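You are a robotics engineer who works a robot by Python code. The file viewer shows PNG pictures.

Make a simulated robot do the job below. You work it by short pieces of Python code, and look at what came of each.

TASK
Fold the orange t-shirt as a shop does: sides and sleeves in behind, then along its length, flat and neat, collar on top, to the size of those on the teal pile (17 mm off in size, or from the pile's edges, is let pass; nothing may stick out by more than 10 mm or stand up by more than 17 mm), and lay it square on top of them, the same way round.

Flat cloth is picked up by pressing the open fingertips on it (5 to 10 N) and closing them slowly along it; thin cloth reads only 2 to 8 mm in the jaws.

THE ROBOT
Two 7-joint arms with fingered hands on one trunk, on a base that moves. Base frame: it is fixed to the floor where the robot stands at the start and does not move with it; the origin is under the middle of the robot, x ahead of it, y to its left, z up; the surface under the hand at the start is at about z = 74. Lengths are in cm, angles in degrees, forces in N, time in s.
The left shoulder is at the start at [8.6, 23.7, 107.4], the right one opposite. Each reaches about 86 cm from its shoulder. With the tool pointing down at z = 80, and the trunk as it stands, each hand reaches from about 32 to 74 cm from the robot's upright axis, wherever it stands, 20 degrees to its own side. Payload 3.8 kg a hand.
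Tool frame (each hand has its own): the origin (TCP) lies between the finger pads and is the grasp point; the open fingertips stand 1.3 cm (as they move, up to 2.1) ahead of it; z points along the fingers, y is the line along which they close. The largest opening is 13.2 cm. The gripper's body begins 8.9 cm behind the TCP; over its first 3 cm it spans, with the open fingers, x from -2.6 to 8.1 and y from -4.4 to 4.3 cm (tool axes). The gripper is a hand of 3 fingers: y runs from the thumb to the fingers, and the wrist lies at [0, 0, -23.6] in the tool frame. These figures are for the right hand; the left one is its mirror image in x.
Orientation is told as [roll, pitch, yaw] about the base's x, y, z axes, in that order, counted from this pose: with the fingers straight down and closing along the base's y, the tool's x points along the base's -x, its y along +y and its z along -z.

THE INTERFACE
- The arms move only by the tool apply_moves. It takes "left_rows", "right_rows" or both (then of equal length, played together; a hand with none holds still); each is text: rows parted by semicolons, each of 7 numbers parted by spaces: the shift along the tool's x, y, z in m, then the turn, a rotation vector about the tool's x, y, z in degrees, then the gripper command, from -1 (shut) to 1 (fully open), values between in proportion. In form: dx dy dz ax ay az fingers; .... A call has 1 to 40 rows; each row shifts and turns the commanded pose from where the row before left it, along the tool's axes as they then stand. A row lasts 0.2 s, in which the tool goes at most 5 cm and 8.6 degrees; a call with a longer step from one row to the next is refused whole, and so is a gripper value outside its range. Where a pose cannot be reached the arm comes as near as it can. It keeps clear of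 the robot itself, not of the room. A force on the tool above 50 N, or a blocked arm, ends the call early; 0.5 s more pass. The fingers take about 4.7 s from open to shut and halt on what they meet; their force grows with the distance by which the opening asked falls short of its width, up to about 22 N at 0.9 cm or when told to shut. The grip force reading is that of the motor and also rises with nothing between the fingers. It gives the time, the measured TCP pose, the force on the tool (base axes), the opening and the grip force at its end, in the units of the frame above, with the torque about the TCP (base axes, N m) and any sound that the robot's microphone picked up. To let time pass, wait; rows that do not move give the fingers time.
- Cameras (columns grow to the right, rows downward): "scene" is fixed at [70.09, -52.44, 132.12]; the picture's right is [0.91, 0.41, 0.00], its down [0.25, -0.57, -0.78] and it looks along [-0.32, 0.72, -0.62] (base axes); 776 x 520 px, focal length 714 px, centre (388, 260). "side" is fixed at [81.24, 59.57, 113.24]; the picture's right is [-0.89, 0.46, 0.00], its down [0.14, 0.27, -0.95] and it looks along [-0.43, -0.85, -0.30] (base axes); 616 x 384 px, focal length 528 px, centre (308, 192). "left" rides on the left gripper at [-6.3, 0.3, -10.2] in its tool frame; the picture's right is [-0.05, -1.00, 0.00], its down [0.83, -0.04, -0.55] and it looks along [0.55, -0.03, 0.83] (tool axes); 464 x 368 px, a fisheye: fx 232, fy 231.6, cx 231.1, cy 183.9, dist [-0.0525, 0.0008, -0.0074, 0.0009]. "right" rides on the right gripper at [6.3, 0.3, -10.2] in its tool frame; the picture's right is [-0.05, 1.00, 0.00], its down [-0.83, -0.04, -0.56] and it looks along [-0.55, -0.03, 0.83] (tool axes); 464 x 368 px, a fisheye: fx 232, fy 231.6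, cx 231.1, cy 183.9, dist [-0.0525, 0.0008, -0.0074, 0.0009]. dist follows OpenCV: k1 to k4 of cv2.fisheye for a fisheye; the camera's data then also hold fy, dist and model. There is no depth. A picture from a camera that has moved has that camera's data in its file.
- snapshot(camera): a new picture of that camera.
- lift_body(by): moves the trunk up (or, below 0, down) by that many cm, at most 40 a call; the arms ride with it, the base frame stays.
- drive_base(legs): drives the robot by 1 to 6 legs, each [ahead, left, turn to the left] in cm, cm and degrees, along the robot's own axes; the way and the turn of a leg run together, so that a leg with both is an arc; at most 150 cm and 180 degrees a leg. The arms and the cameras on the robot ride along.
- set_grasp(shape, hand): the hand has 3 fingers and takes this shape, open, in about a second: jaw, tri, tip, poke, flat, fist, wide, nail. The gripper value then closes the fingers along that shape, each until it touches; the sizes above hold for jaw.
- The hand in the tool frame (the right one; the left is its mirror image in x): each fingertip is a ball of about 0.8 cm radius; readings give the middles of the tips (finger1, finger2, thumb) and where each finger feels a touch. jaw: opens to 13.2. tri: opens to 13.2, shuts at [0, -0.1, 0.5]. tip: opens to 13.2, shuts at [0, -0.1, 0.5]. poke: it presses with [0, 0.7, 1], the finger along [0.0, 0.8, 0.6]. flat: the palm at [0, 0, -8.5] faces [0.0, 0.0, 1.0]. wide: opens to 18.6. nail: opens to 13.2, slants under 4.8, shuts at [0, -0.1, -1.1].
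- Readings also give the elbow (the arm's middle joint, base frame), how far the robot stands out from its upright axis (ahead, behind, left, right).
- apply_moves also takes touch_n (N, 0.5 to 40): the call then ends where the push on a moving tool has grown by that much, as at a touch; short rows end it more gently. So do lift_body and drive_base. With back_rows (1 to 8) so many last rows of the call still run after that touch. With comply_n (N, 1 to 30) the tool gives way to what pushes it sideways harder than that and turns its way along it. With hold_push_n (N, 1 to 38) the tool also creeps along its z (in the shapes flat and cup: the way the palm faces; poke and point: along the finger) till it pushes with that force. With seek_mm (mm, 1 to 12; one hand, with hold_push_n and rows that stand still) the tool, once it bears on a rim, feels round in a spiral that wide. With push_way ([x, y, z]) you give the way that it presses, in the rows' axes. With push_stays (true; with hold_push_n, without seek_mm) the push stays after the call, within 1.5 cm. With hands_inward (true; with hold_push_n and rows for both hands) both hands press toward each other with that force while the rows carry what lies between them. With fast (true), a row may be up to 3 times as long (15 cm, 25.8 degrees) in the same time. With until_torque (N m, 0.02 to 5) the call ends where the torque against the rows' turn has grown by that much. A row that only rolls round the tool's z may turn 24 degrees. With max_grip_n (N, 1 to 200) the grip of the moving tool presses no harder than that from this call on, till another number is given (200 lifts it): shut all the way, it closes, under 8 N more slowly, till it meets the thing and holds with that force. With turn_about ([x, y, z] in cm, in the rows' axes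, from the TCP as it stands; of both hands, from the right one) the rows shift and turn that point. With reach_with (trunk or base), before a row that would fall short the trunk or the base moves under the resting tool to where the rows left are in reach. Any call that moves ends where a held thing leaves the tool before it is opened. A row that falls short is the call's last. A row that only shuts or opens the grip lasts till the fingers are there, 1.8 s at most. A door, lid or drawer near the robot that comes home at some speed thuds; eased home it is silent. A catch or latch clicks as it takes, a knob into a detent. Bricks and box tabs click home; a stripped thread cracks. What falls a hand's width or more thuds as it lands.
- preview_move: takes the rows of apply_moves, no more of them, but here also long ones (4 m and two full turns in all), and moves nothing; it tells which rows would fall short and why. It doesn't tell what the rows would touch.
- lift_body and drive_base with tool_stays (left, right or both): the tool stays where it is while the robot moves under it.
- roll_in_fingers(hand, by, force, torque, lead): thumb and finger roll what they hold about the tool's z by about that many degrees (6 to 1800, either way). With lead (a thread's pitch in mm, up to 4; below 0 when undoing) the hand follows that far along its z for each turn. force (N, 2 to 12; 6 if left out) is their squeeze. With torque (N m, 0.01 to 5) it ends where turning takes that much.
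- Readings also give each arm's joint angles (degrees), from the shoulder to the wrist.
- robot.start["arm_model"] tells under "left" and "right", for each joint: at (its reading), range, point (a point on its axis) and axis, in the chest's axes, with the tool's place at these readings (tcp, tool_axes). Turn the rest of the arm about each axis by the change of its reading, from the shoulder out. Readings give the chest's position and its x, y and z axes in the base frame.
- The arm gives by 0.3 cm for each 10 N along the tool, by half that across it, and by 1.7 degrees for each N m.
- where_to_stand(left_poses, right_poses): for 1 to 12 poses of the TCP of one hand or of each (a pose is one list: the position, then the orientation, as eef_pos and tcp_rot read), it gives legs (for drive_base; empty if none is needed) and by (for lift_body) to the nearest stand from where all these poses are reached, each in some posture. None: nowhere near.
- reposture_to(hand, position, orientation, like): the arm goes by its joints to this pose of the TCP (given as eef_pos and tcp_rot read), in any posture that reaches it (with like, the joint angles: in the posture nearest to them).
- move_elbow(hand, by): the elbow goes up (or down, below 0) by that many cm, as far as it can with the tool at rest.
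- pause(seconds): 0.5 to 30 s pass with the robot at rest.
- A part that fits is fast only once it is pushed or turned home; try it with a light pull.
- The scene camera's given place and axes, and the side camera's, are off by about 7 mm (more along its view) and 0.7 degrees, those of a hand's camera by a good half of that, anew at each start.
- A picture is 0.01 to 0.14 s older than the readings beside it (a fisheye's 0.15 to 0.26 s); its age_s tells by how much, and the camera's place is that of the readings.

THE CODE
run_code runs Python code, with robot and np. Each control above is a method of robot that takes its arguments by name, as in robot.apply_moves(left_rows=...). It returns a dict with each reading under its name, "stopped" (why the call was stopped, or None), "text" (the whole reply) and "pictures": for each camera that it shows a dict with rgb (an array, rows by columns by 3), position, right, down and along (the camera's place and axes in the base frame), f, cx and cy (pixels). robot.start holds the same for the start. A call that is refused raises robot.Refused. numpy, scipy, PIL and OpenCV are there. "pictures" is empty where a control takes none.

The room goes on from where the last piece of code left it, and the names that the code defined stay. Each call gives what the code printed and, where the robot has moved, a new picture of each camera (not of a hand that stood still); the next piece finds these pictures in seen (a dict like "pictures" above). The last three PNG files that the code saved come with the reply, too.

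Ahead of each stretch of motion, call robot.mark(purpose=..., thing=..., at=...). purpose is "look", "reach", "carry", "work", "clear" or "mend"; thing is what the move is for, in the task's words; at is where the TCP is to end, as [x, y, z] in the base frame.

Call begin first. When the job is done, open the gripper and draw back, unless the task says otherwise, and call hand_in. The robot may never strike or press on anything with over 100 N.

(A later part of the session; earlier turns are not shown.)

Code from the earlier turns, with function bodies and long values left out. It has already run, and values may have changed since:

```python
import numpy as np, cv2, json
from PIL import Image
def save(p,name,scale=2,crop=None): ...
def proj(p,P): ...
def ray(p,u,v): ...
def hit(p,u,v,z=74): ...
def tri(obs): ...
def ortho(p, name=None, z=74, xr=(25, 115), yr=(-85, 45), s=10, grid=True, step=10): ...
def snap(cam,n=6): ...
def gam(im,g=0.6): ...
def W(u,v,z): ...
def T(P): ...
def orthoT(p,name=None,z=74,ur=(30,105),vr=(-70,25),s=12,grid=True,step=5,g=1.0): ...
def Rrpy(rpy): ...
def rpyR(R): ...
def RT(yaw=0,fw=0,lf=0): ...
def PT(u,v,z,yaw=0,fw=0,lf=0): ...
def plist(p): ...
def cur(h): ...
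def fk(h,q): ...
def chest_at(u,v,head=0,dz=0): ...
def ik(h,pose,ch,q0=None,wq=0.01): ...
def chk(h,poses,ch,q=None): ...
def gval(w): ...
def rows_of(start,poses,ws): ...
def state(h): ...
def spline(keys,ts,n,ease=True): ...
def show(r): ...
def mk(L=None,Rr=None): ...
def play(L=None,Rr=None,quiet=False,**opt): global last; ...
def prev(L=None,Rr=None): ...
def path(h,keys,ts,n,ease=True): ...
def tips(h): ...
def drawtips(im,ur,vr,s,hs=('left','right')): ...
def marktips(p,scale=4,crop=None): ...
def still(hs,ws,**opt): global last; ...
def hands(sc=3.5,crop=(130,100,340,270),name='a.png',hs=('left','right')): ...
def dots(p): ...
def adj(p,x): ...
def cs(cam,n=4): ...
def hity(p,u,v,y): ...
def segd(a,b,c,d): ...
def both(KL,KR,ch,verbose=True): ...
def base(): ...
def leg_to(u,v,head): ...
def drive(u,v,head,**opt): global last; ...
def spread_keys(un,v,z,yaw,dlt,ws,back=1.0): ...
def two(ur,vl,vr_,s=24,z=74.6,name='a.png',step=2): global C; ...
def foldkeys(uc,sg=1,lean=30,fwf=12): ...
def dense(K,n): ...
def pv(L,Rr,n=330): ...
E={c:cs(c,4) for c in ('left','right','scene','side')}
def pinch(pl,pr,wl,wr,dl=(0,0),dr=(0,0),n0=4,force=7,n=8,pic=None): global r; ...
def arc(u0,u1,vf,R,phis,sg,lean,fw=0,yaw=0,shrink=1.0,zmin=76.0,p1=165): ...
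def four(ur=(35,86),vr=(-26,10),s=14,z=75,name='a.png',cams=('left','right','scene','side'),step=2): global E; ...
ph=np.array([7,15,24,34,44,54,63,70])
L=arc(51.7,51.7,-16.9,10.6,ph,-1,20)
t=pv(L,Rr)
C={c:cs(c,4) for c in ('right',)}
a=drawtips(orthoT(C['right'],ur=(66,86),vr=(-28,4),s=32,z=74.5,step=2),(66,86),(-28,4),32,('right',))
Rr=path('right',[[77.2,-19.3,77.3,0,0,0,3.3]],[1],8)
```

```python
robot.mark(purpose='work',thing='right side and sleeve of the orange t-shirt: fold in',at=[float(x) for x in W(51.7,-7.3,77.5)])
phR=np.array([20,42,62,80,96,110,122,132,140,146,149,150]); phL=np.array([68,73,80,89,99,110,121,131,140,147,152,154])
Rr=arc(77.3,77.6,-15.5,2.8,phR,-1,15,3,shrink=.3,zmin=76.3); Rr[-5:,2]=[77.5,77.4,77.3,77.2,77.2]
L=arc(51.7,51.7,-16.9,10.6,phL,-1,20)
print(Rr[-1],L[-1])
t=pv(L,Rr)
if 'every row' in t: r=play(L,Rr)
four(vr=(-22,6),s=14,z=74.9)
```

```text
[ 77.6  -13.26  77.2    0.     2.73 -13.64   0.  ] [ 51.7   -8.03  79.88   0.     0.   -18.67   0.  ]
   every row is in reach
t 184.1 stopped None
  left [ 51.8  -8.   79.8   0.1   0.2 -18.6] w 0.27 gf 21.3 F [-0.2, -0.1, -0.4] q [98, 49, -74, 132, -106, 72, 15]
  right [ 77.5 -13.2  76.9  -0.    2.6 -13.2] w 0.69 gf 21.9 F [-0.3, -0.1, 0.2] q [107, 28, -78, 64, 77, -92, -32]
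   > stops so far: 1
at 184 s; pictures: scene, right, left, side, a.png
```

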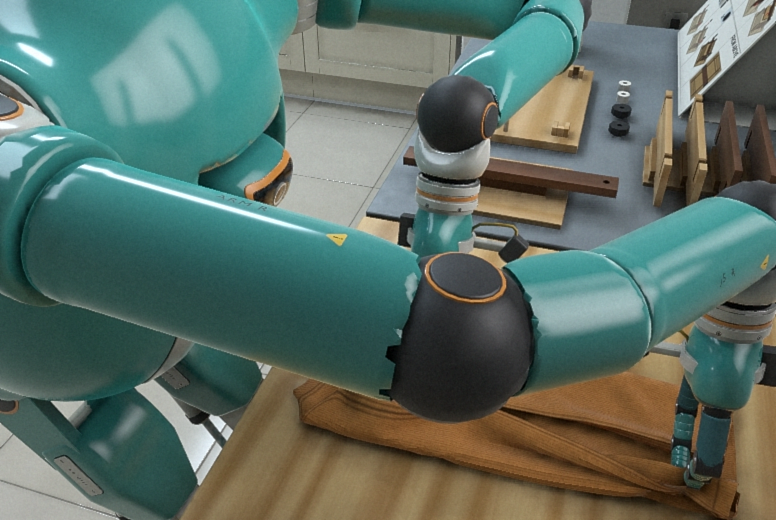

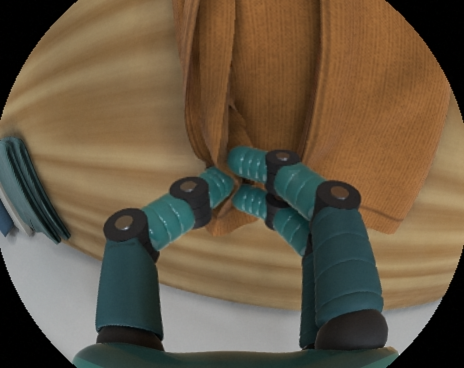

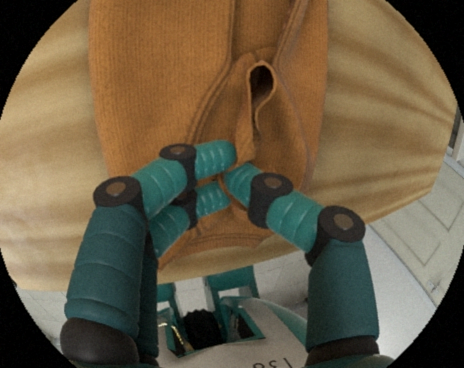

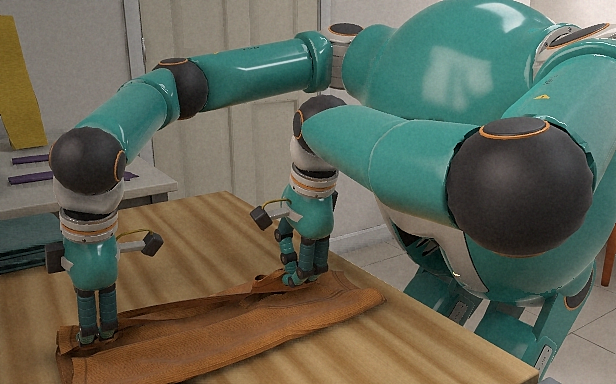

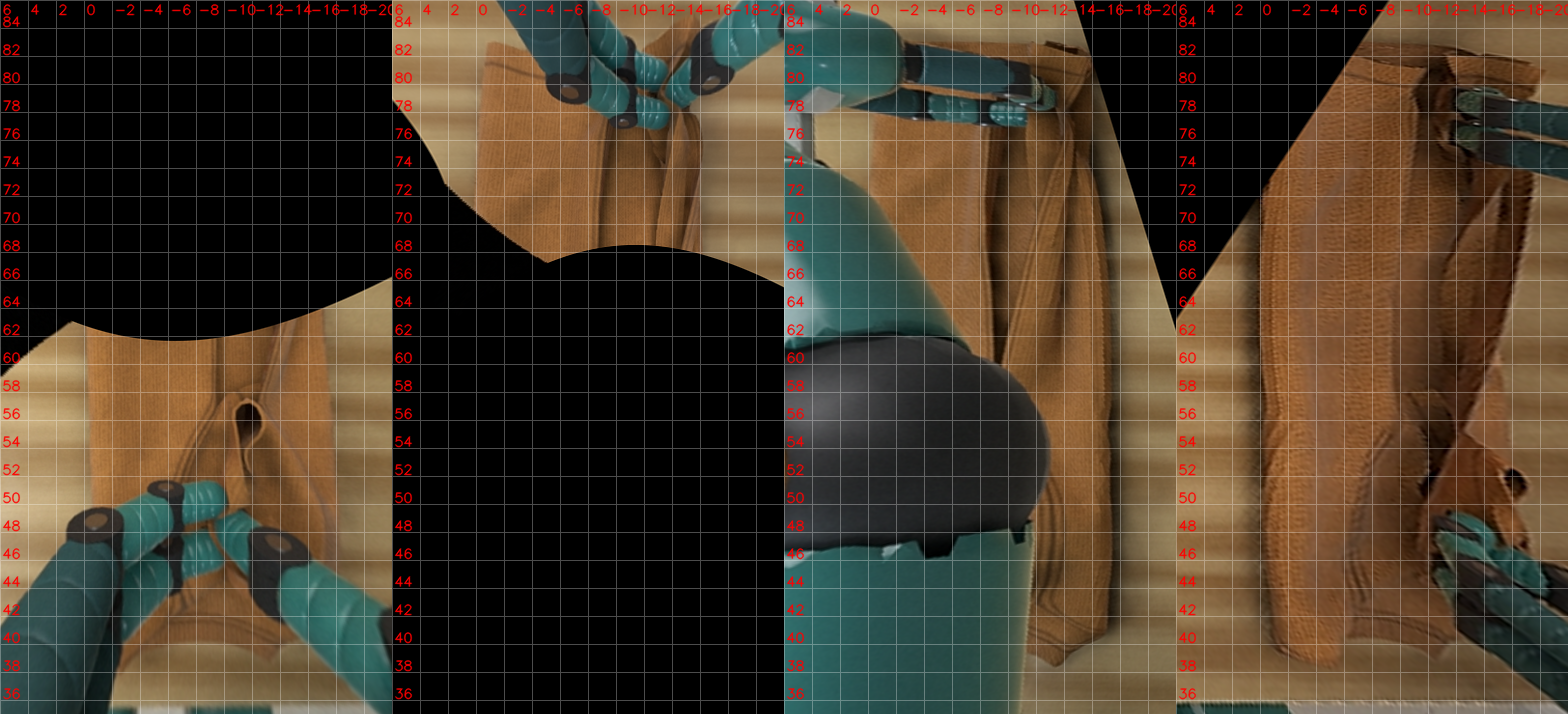

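```python
KL=[[51.8,-6.9,78.0,0,0,-17,0],[51.8,-6.6,78.2,0,0,-10,2.5],[51.8,-6.6,81,0,0,0,4],[51.8,-7.5,82,0,0,8,4.6]]
KR=[[77.6,-12.9,76.7,0,2.6,-13,0],[77.6,-12.6,77,0,2,-8,2.5],[77.6,-12.6,80,0,0,0,4],[77.6,-13,81,0,0,8,4.6]]
ts=[3,9,13,15]
L=path('left',KL,ts,15,False); Rr=path('right',KR,ts,15,False)
t=pv(L,Rr)
if 'every row' in t:
    r=play(L,Rr)
    four(vr=(-22,6),s=14,z=75.2)
    save(E['side'],'b.png',4.2,(40,220,400,384))
    hands(3.4,(140,20,350,250),'c.png')
```

```text
every row is in reach
t 187.7 stopped None
  left [51.7 -7.5 82.   0.2  0.1  7.8] w 4.56 gf 0.0 F [0.1, 0.1, -0.2] q [113, 33, -78, 118, -90, 94, 20]
  right [ 77.6 -13.   81.   -0.1  -0.1   7.8] w 4.59 gf 0.0 F [-0.2, 0.8, 0.2] q [104, 40, -67, 72, 88, -85, -37]
   > stops so far: 1
at 188 s; pictures: scene, right, left, side, a.png, b.png, c.png
```

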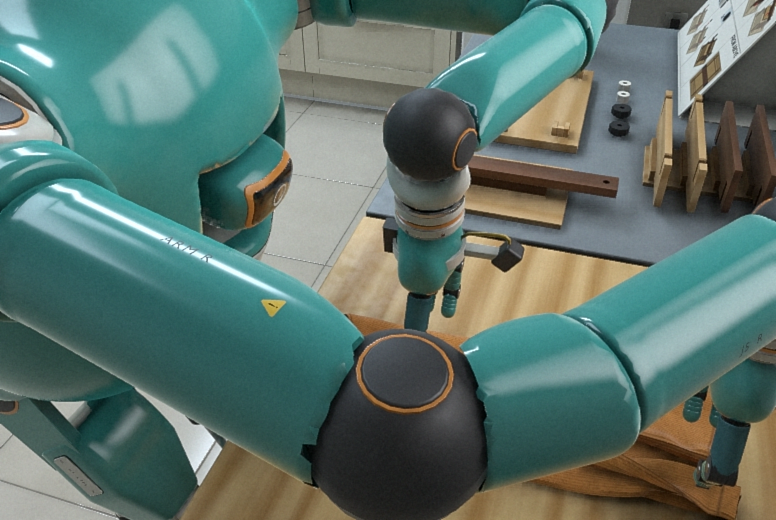

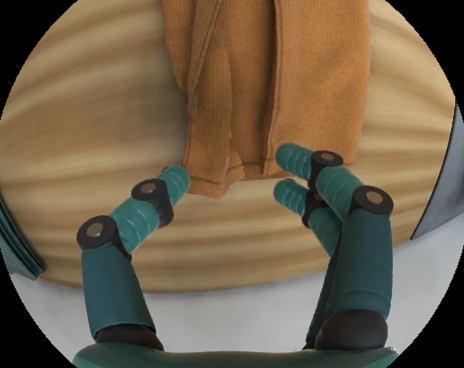

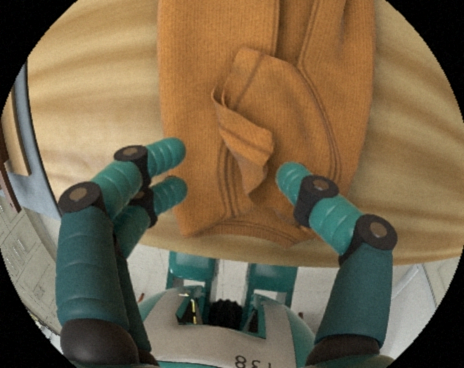

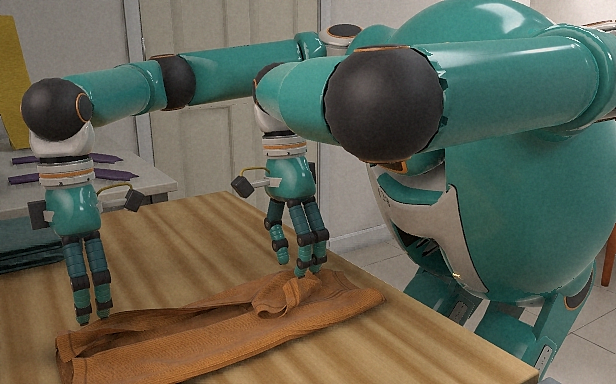

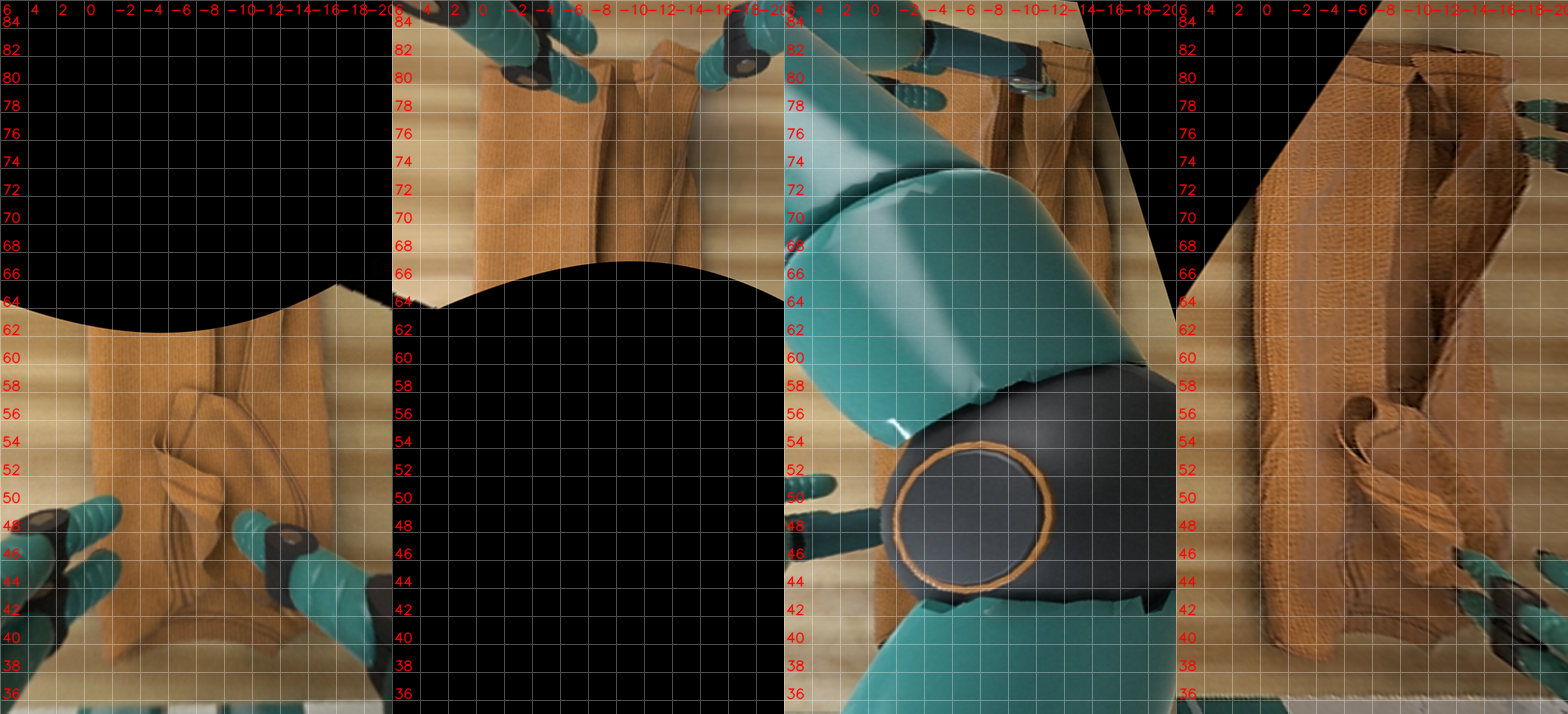

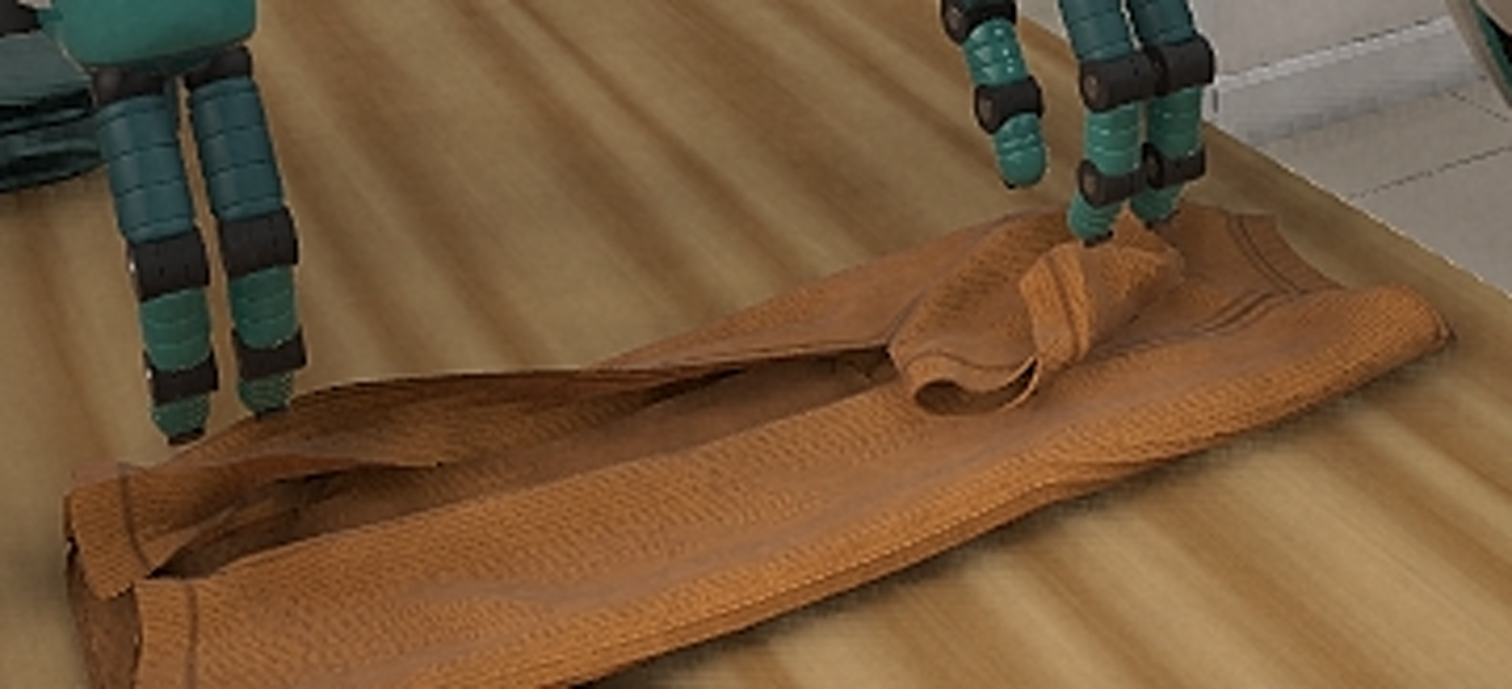

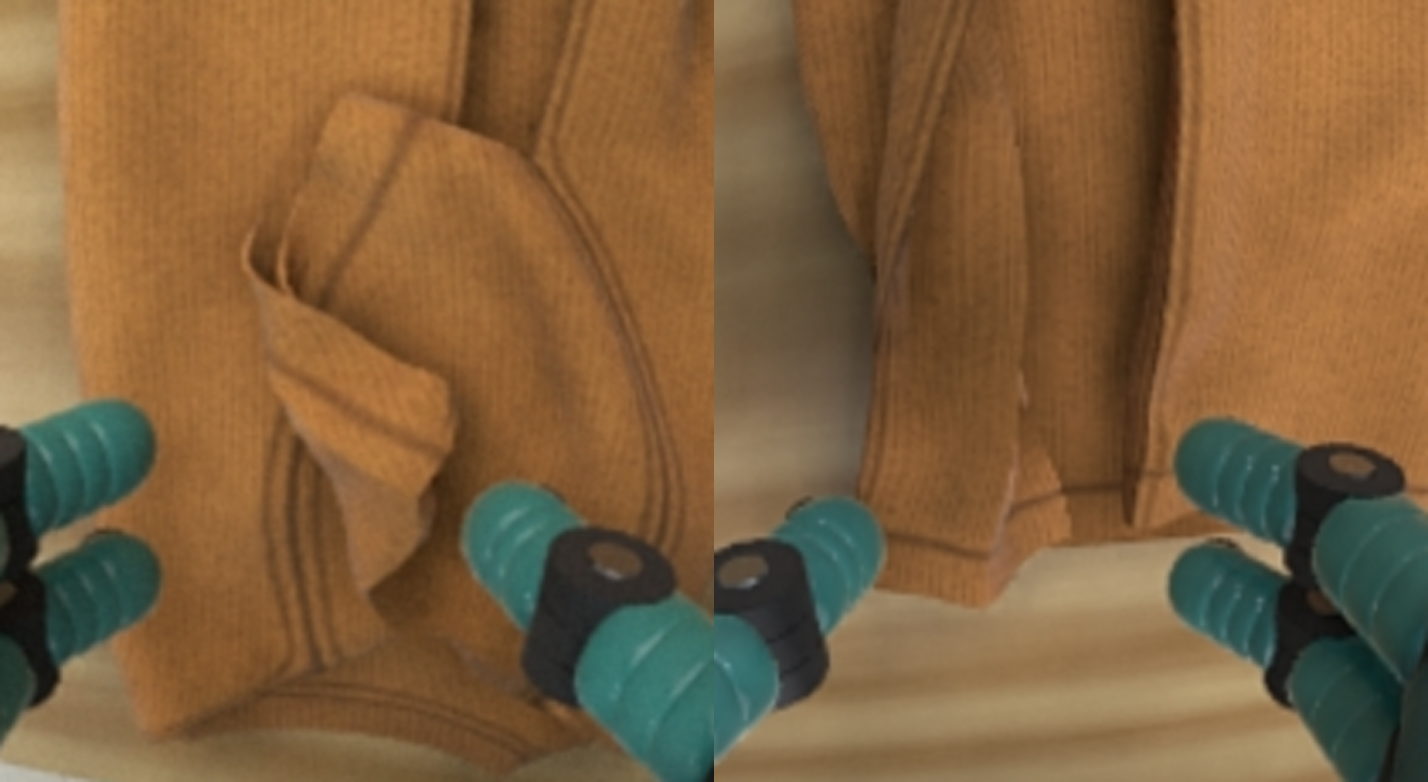

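```python
robot.mark(purpose='work',thing='right cuff and hem corner: smooth them',at=[float(x) for x in W(77.3,-7.3,77.3)])
L=path('left',[[50,-9.1,80,0,0,14,5],[49.9,-9.1,78.2,0,0,15,5]],[3,6],6); Rr=path('right',[[77.3,-14.6,79.3,0,0,14,5],[77.3,-14.6,77.45,0,0,15,5]],[3,6],6)
r=play(L,Rr,quiet=True)
L=path('left',[[49.9,-4.5,78.1,0,0,15,5],[49.9,-0.8,77.6,0,0,15,5]],[4.6,8.3],10); Rr=path('right',[[77.3,-10.3,77.4,0,0,15,5],[77.3,-7.2,77.1,0,0,15,5]],[4.6,8.3],10)
t=pv(L,Rr)
if 'every row' in t:
    r=play(L,Rr,touch_n=4)
    four(vr=(-22,6),s=14,z=75.2)
    save(E['side'],'b.png',4.2,(40,220,400,384))
```

```text
every row is in reach
t 193.0 stopped None
  left [49.9 -0.8 77.7 -0.3 -0.2 15.2] w 4.92 gf 0.1 F [0.2, -0.3, 0.1] q [109, 37, -86, 125, -94, 94, 22]
  right [77.4 -7.2 77.1 -0.3  0.4 15. ] w 4.98 gf 0.1 F [0.2, -0.3, -0.1] q [99, 34, -65, 68, 85, -77, -37]
   > stops so far: 1
at 193 s; pictures: scene, right, left, side, a.png, b.png
```

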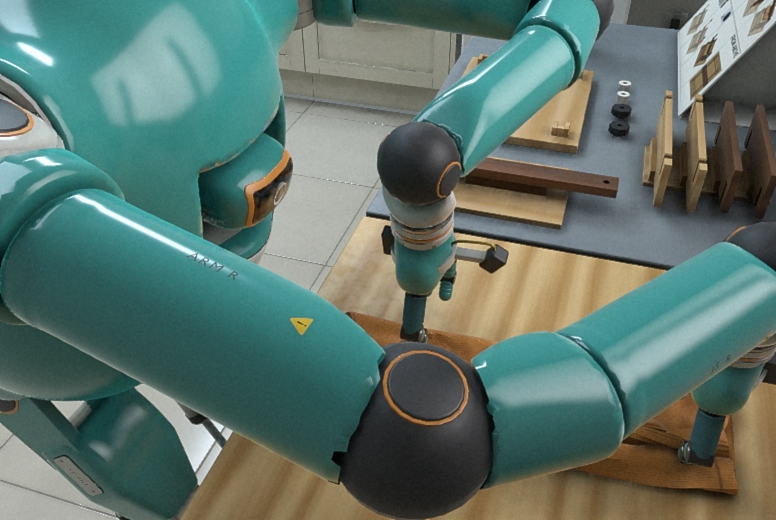

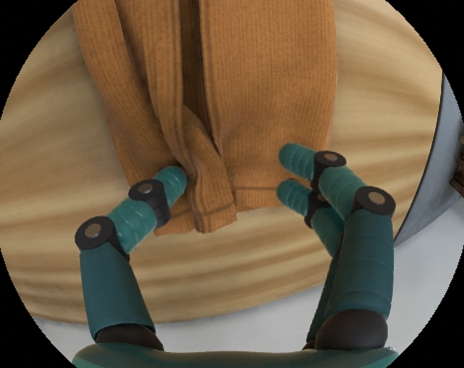

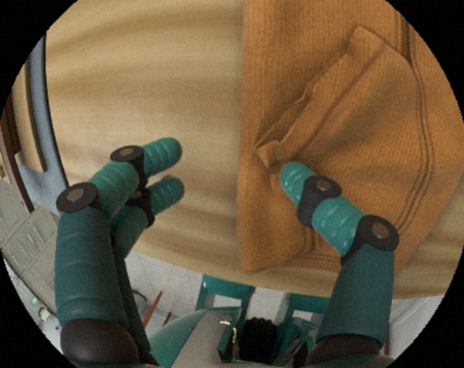

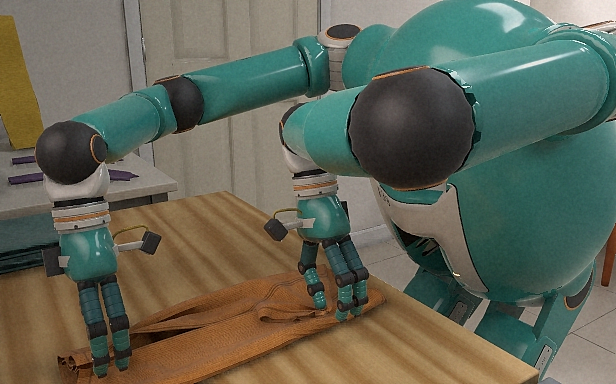

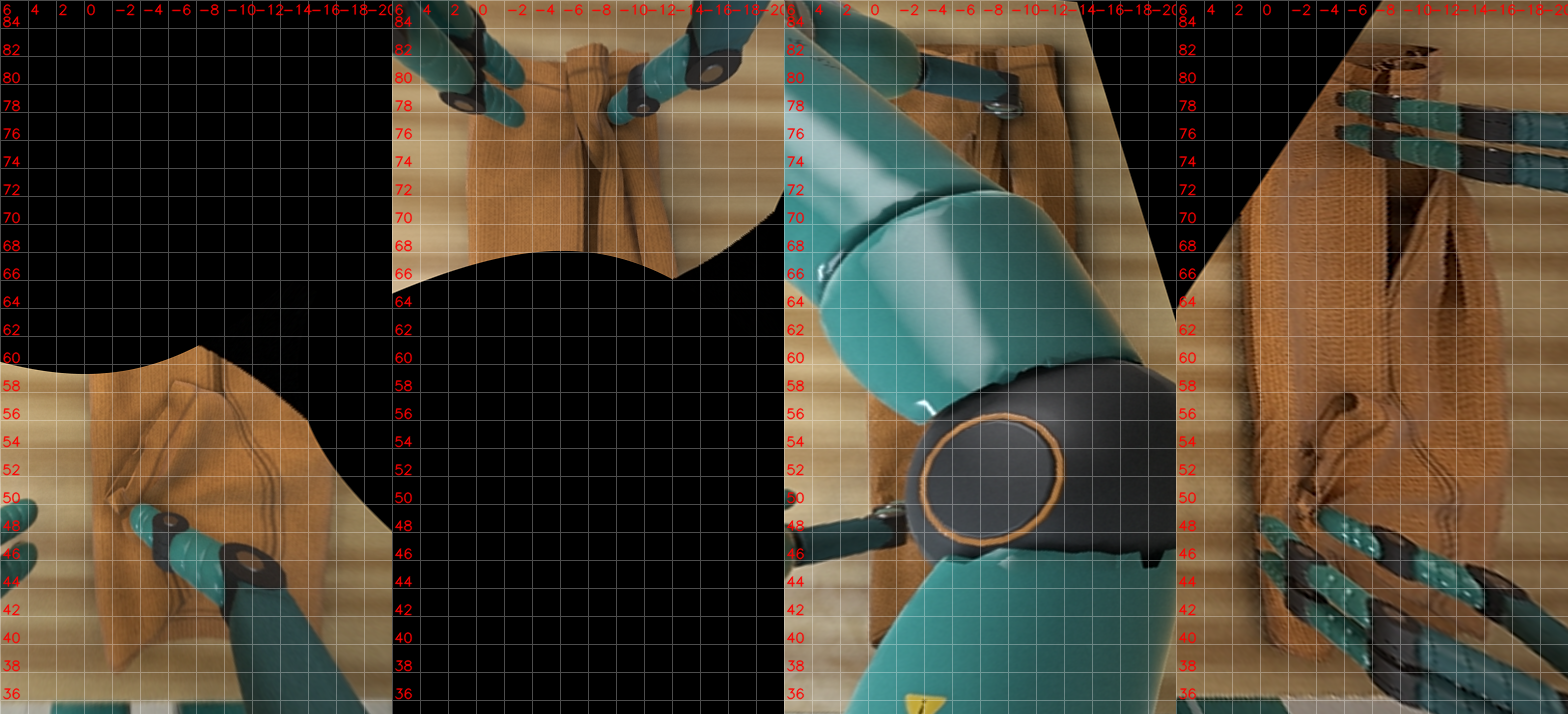

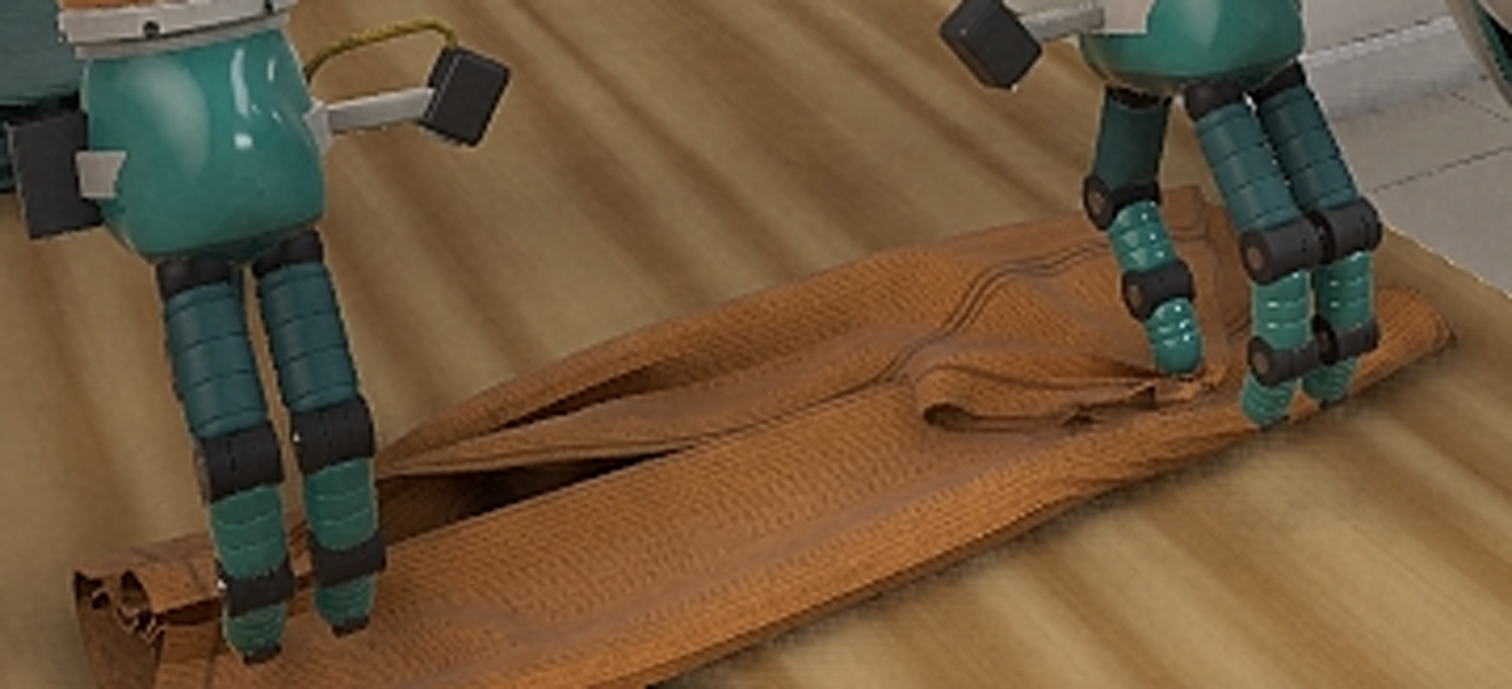

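```python
save(E['right'],'a.png',4.6,(60,0,350,250))
save(E['side'],'b.png',7.5,(45,270,245,384))
save(E['scene'],'c.png',6,(560,370,776,510))
```

```text
at 193 s; pictures: a.png, b.png, c.png
```

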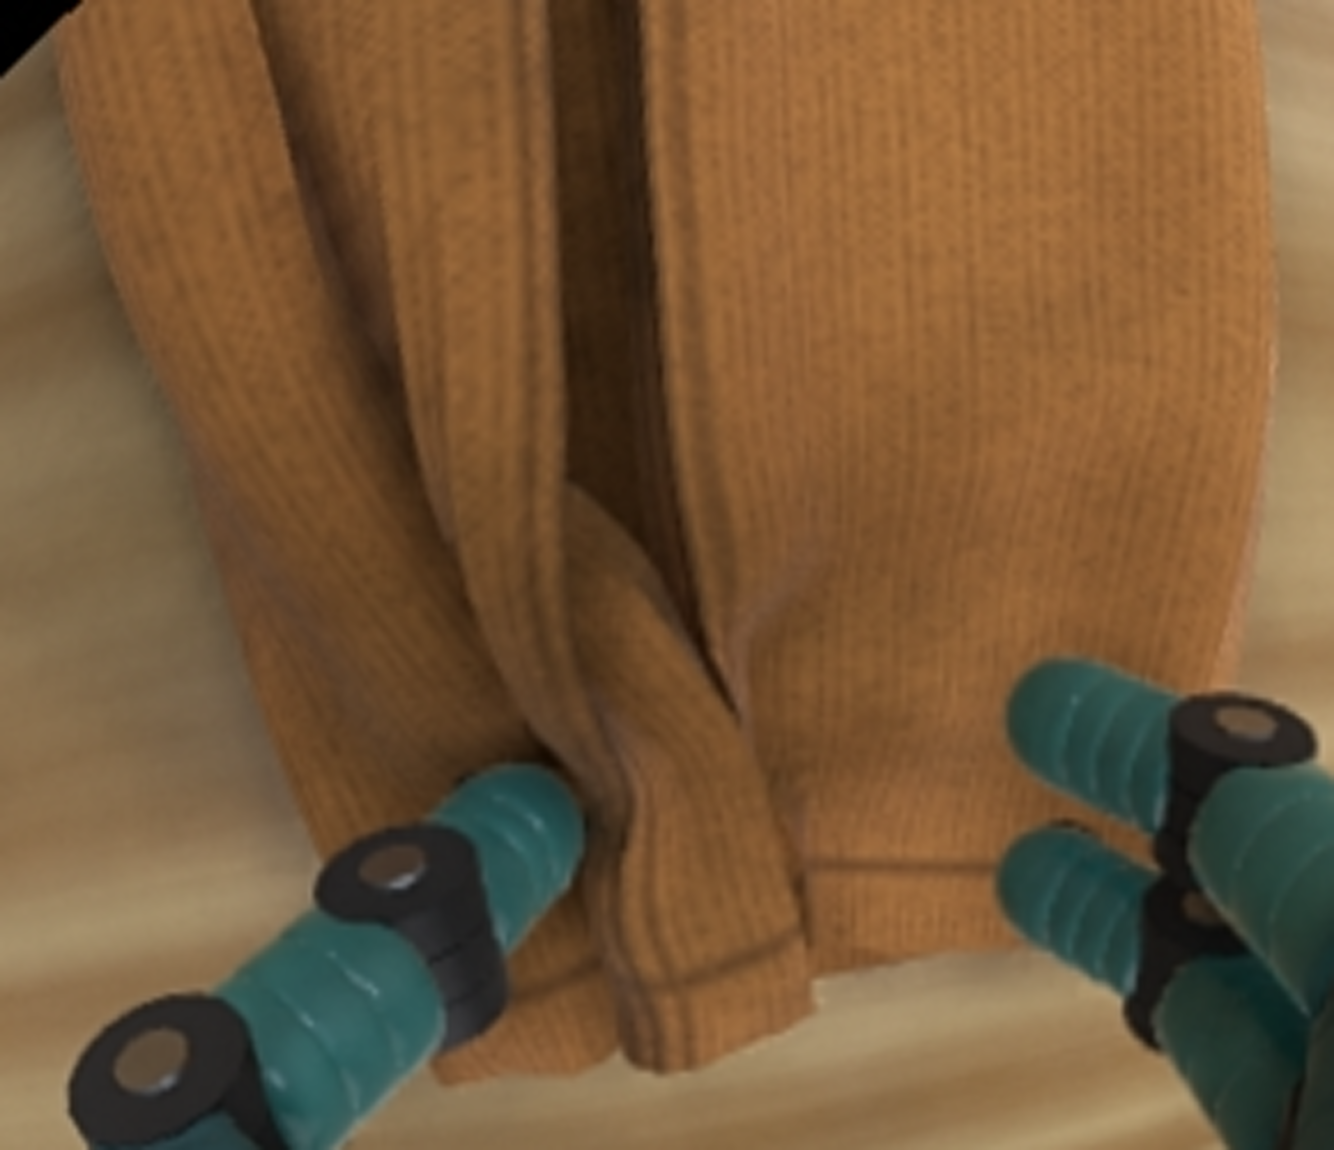

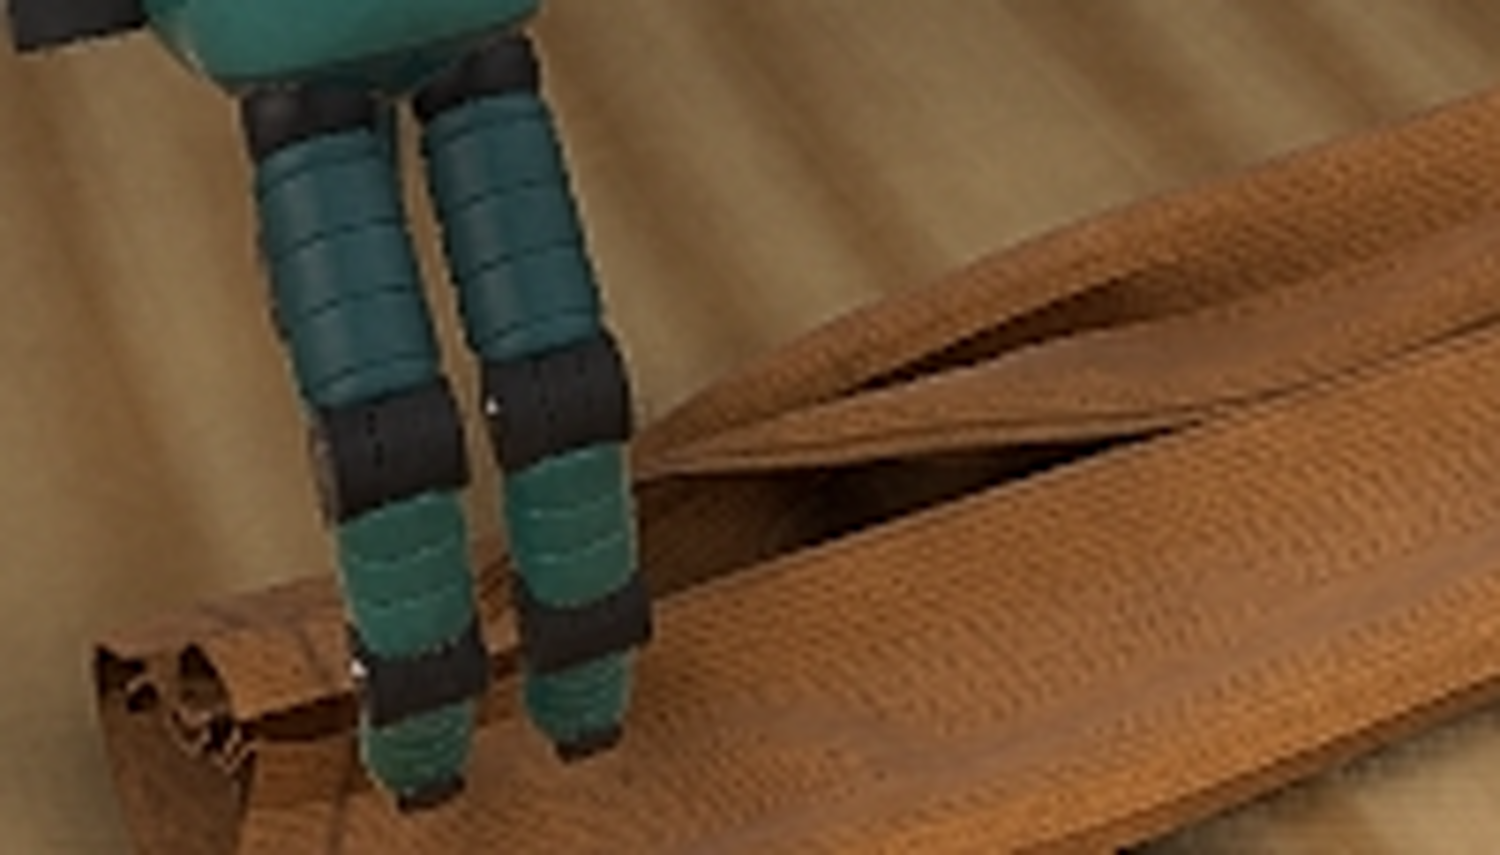

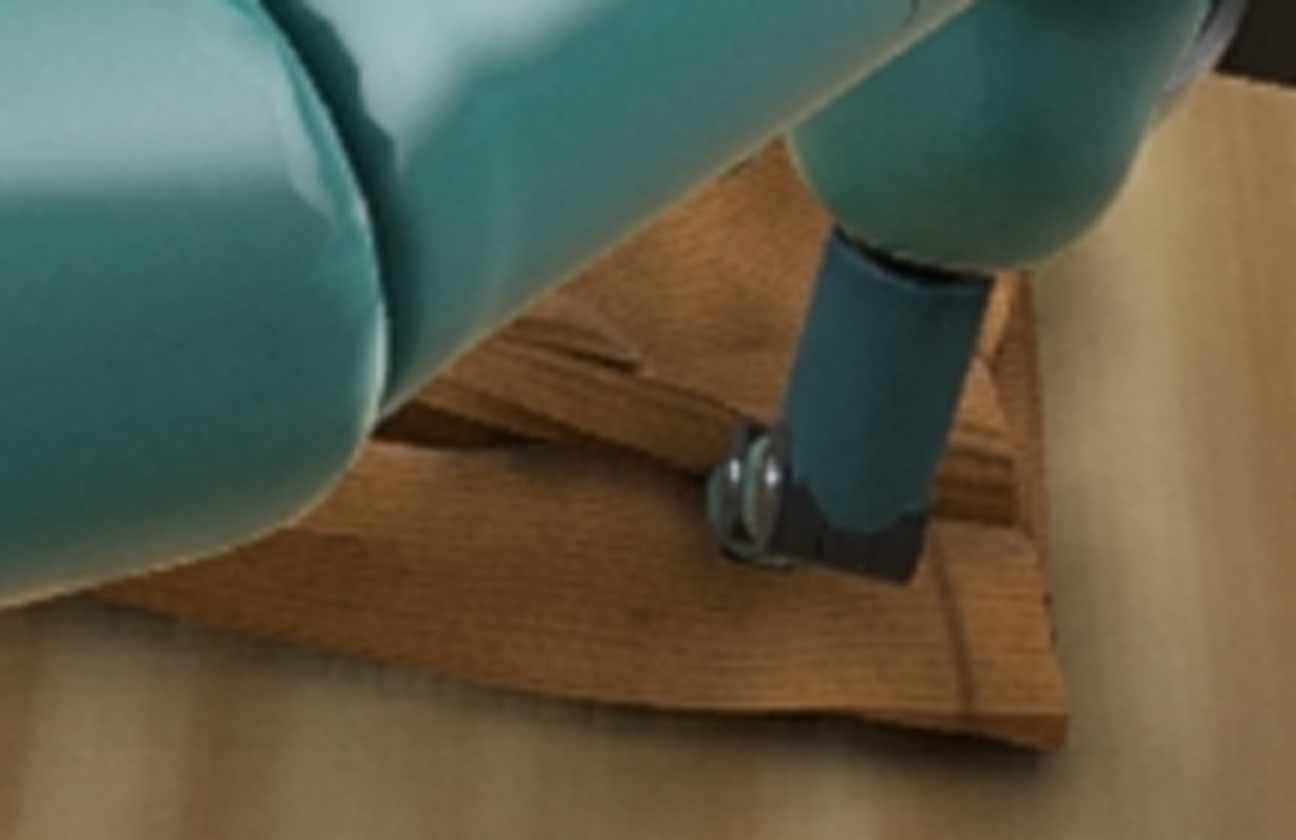

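```python
def oncurve(p1,uv,p2,curve,zs=np.arange(74,79,.05)):
    curve=np.array(curve,float); best=None
    cc=np.concatenate([np.linspace(curve[i],curve[i+1],60) for i in range(len(curve)-1)])
    for z in zs:
        X=hit(p1,*uv,z); d=np.min(np.linalg.norm(cc-proj(p2,X),axis=1))
        if best is None or d<best[0]: best=(d,X)
    return np.round(T(best[1]),2),round(best[0],1)
seam=[(130.3,332.7),(155,332),(178.3,329.3),(204,325),(245,313)]
for uv in ((179.5,30),(180,65),(180.6,97.8),(181.7,130.4),(186,148)):
    print('seam',oncurve(E['right'],uv,E['side'],seam))
ridge=[(130,331),(155,324),(185,316),(215,309)]
for uv in ((142,45),(147,80),(155,110),(168,142)):
    print('outer crest',oncurve(E['right'],uv,E['side'],ridge))
print('left flap edge',[T(hit(E['right'],*uv,75.0)) for uv in ((203,60),(209,110),(217,145))])
print('right fold',[T(hit(E['right'],*uv,74.6)) for uv in ((74,10),(84,60),(104,110),(124,175),(155,232))])
print('left fold',[T(hit(E['right'],*uv,74.6)) for uv in ((333,10),(338,60),(333,115),(327,150))])
```

```text
seam (array([69.81, -8.77, 76.35]), np.float64(0.2))
seam (array([71.5 , -8.9 , 76.65]), np.float64(0.1))
seam (array([72.95, -9.05, 77.05]), np.float64(0.1))
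seam (array([74.34, -9.2 , 77.4 ]), np.float64(0.1))
seam (array([75.01, -9.15, 77.85]), np.float64(4.8))
outer crest (array([ 70.25, -10.43,  76.85]), np.float64(0.2))
outer crest (array([ 71.89, -10.39,  76.9 ]), np.float64(0.2))
outer crest (array([ 73.28, -10.23,  77.05]), np.float64(0.2))
outer crest (array([74.7 , -9.88, 77.55]), np.float64(3.3))
left flap edge [array([71.47, -7.65, 75.  ]), array([74.27, -7.57, 75.  ]), array([76.42, -7.3 , 75.  ])]
right fold [array([ 66.47, -14.48,  74.6 ]), array([ 69.97, -13.98,  74.6 ]), array([ 73.15, -13.3 ,  74.6 ]), array([ 77.37, -13.15,  74.6 ]), array([ 82.41, -12.43,  74.6 ])]
left fold [array([67.67,  0.97, 74.6 ]), array([71.4 ,  1.28, 74.6 ]), array([75.44,  1.1 , 74.6 ]), array([78.2 ,  0.93, 74.6 ])]
at 193 s; pictures: none, as the robot has not moved
```

```python
robot.mark(purpose='mend',thing='right flap of the orange t-shirt',at=[float(x) for x in W(72.6,-9.6,76.6)])
r=play(path('left',[[50.2,-1.2,76.4,0,0,15,5]],[1],4,False),None,touch_n=3)
Rr=path('right',[[77,-8.6,79.8,0,0,10,4.5],[73,-9.5,80.2,0,0,2,3.3],[72.6,-9.6,76.7,0,0,0,3.2]],[3,7,12],12)
r=play(None,Rr)
i1=snap('right',2)['rgb']
r=still(('right',),list(np.linspace(2.7,0,7))+[0])
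i2=snap('right',2)['rgb']
Image.fromarray(np.hstack([cv2.resize(i[70:290,130:340],None,fx=3.4,fy=3.4,interpolation=cv2.INTER_CUBIC) for i in (i1,i2)])).save('a.png')
```

```text
t 194.4 stopped stopped in row 4 (left hand): the force on the tool changed by as much as was asked; the commanded pose now lies on the row's line, as far along as the tool got
  left [50.1 -1.1 76.8  0.2 -0.2 15.2] w 4.95 gf 0.1 F [-0.9, 0.6, 2.3] q [108, 37, -87, 124, -95, 94, 22]
  right [77.3 -7.2 77.1 -0.3  0.4 15. ] w 4.98 gf 0.0 F [0.0, -0.2, -0.2] q [99, 34, -65, 68, 85, -77, -37]
   > stops so far: 1
   > stopped in row 4 (left hand): the force on the tool changed by as much as was asked; the commanded pose now lies on the row's line, as far along as the tool got
t 197.3 stopped None
  left [50.1 -1.1 76.8  0.2 -0.2 15.2] w 5.01 gf 0.1 F [-0.5, 0.8, 1.7] q [108, 37, -87, 124, -95, 94, 22]
  right [72.6 -9.6 76.7 -0.1  0.1  0.1] w 3.27 gf 0.1 F [0.1, -0.4, -0.2] q [102, 34, -71, 79, 80, -88, -25]
   > stops so far: 1
t 199.3 stopped None
  left [50.1 -1.1 76.8  0.2 -0.2 15.2] w 5.01 gf 0.0 F [-0.7, 0.6, 1.8] q [108, 37, -87, 124, -95, 94, 22]
  right [72.6 -9.6 76.7 -0.1  0.1  0.1] w 0.66 gf 21.8 F [0.1, -0.4, -0.3] q [102, 35, -71, 79, 80, -88, -25]
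   > stops so far: 1
at 199 s; pictures: scene, right, left, side, a.png
```

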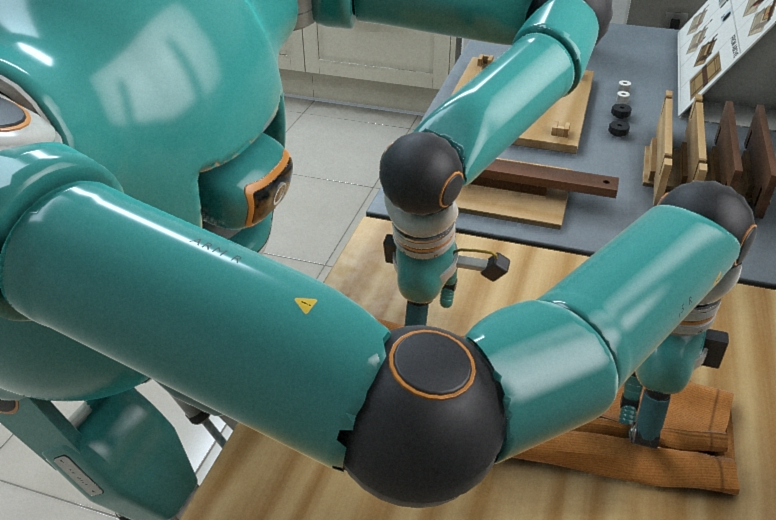

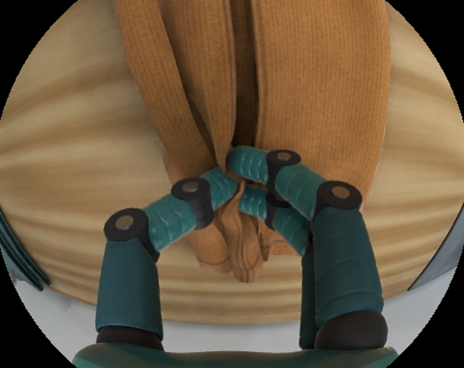

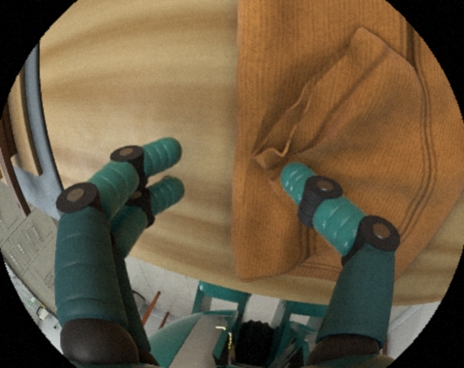

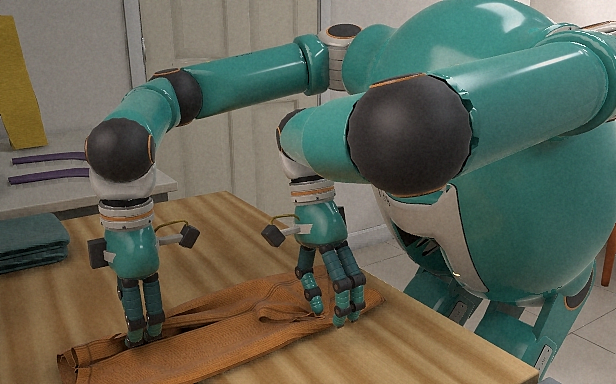

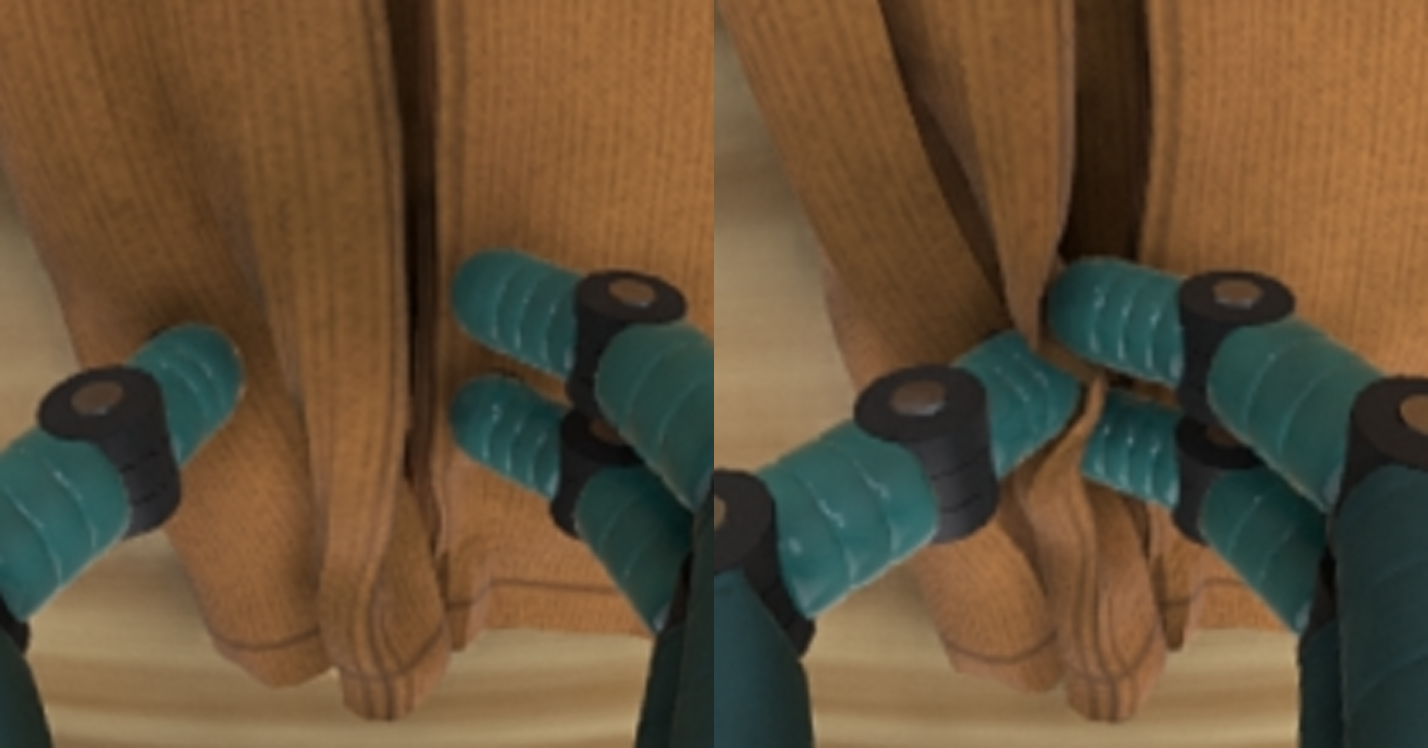

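```python
L=path('left',[[50.2,-1.5,78.6,0,0,15,5]],[1],10)
Rr=path('right',[[72.5,-11.5,79.3,0,0,0,0],[72.3,-15.5,80.6,0,0,3,0],[72.0,-18,80,0,0,6,0]],[3,7,10],10)
r=play(L,Rr)
four(vr=(-22,6),s=14,z=75,cams=('right','scene','side'))
save(E['side'],'b.png',4.2,(40,220,400,384))
```

```text
t 201.6 stopped None
  left [50.2 -1.4 78.6  0.2  0.  15. ] w 4.98 gf 0.1 F [-0.1, 0.4, -0.3] q [110, 37, -85, 124, -92, 95, 23]
  right [ 72.  -18.   80.   -0.1   0.    5.9] w 0.66 gf 22.3 F [0.0, 0.0, -0.5] q [98, 52, -65, 92, 86, -85, -30]
   > stops so far: 1
at 202 s; pictures: scene, right, left, side, a.png, b.png
```

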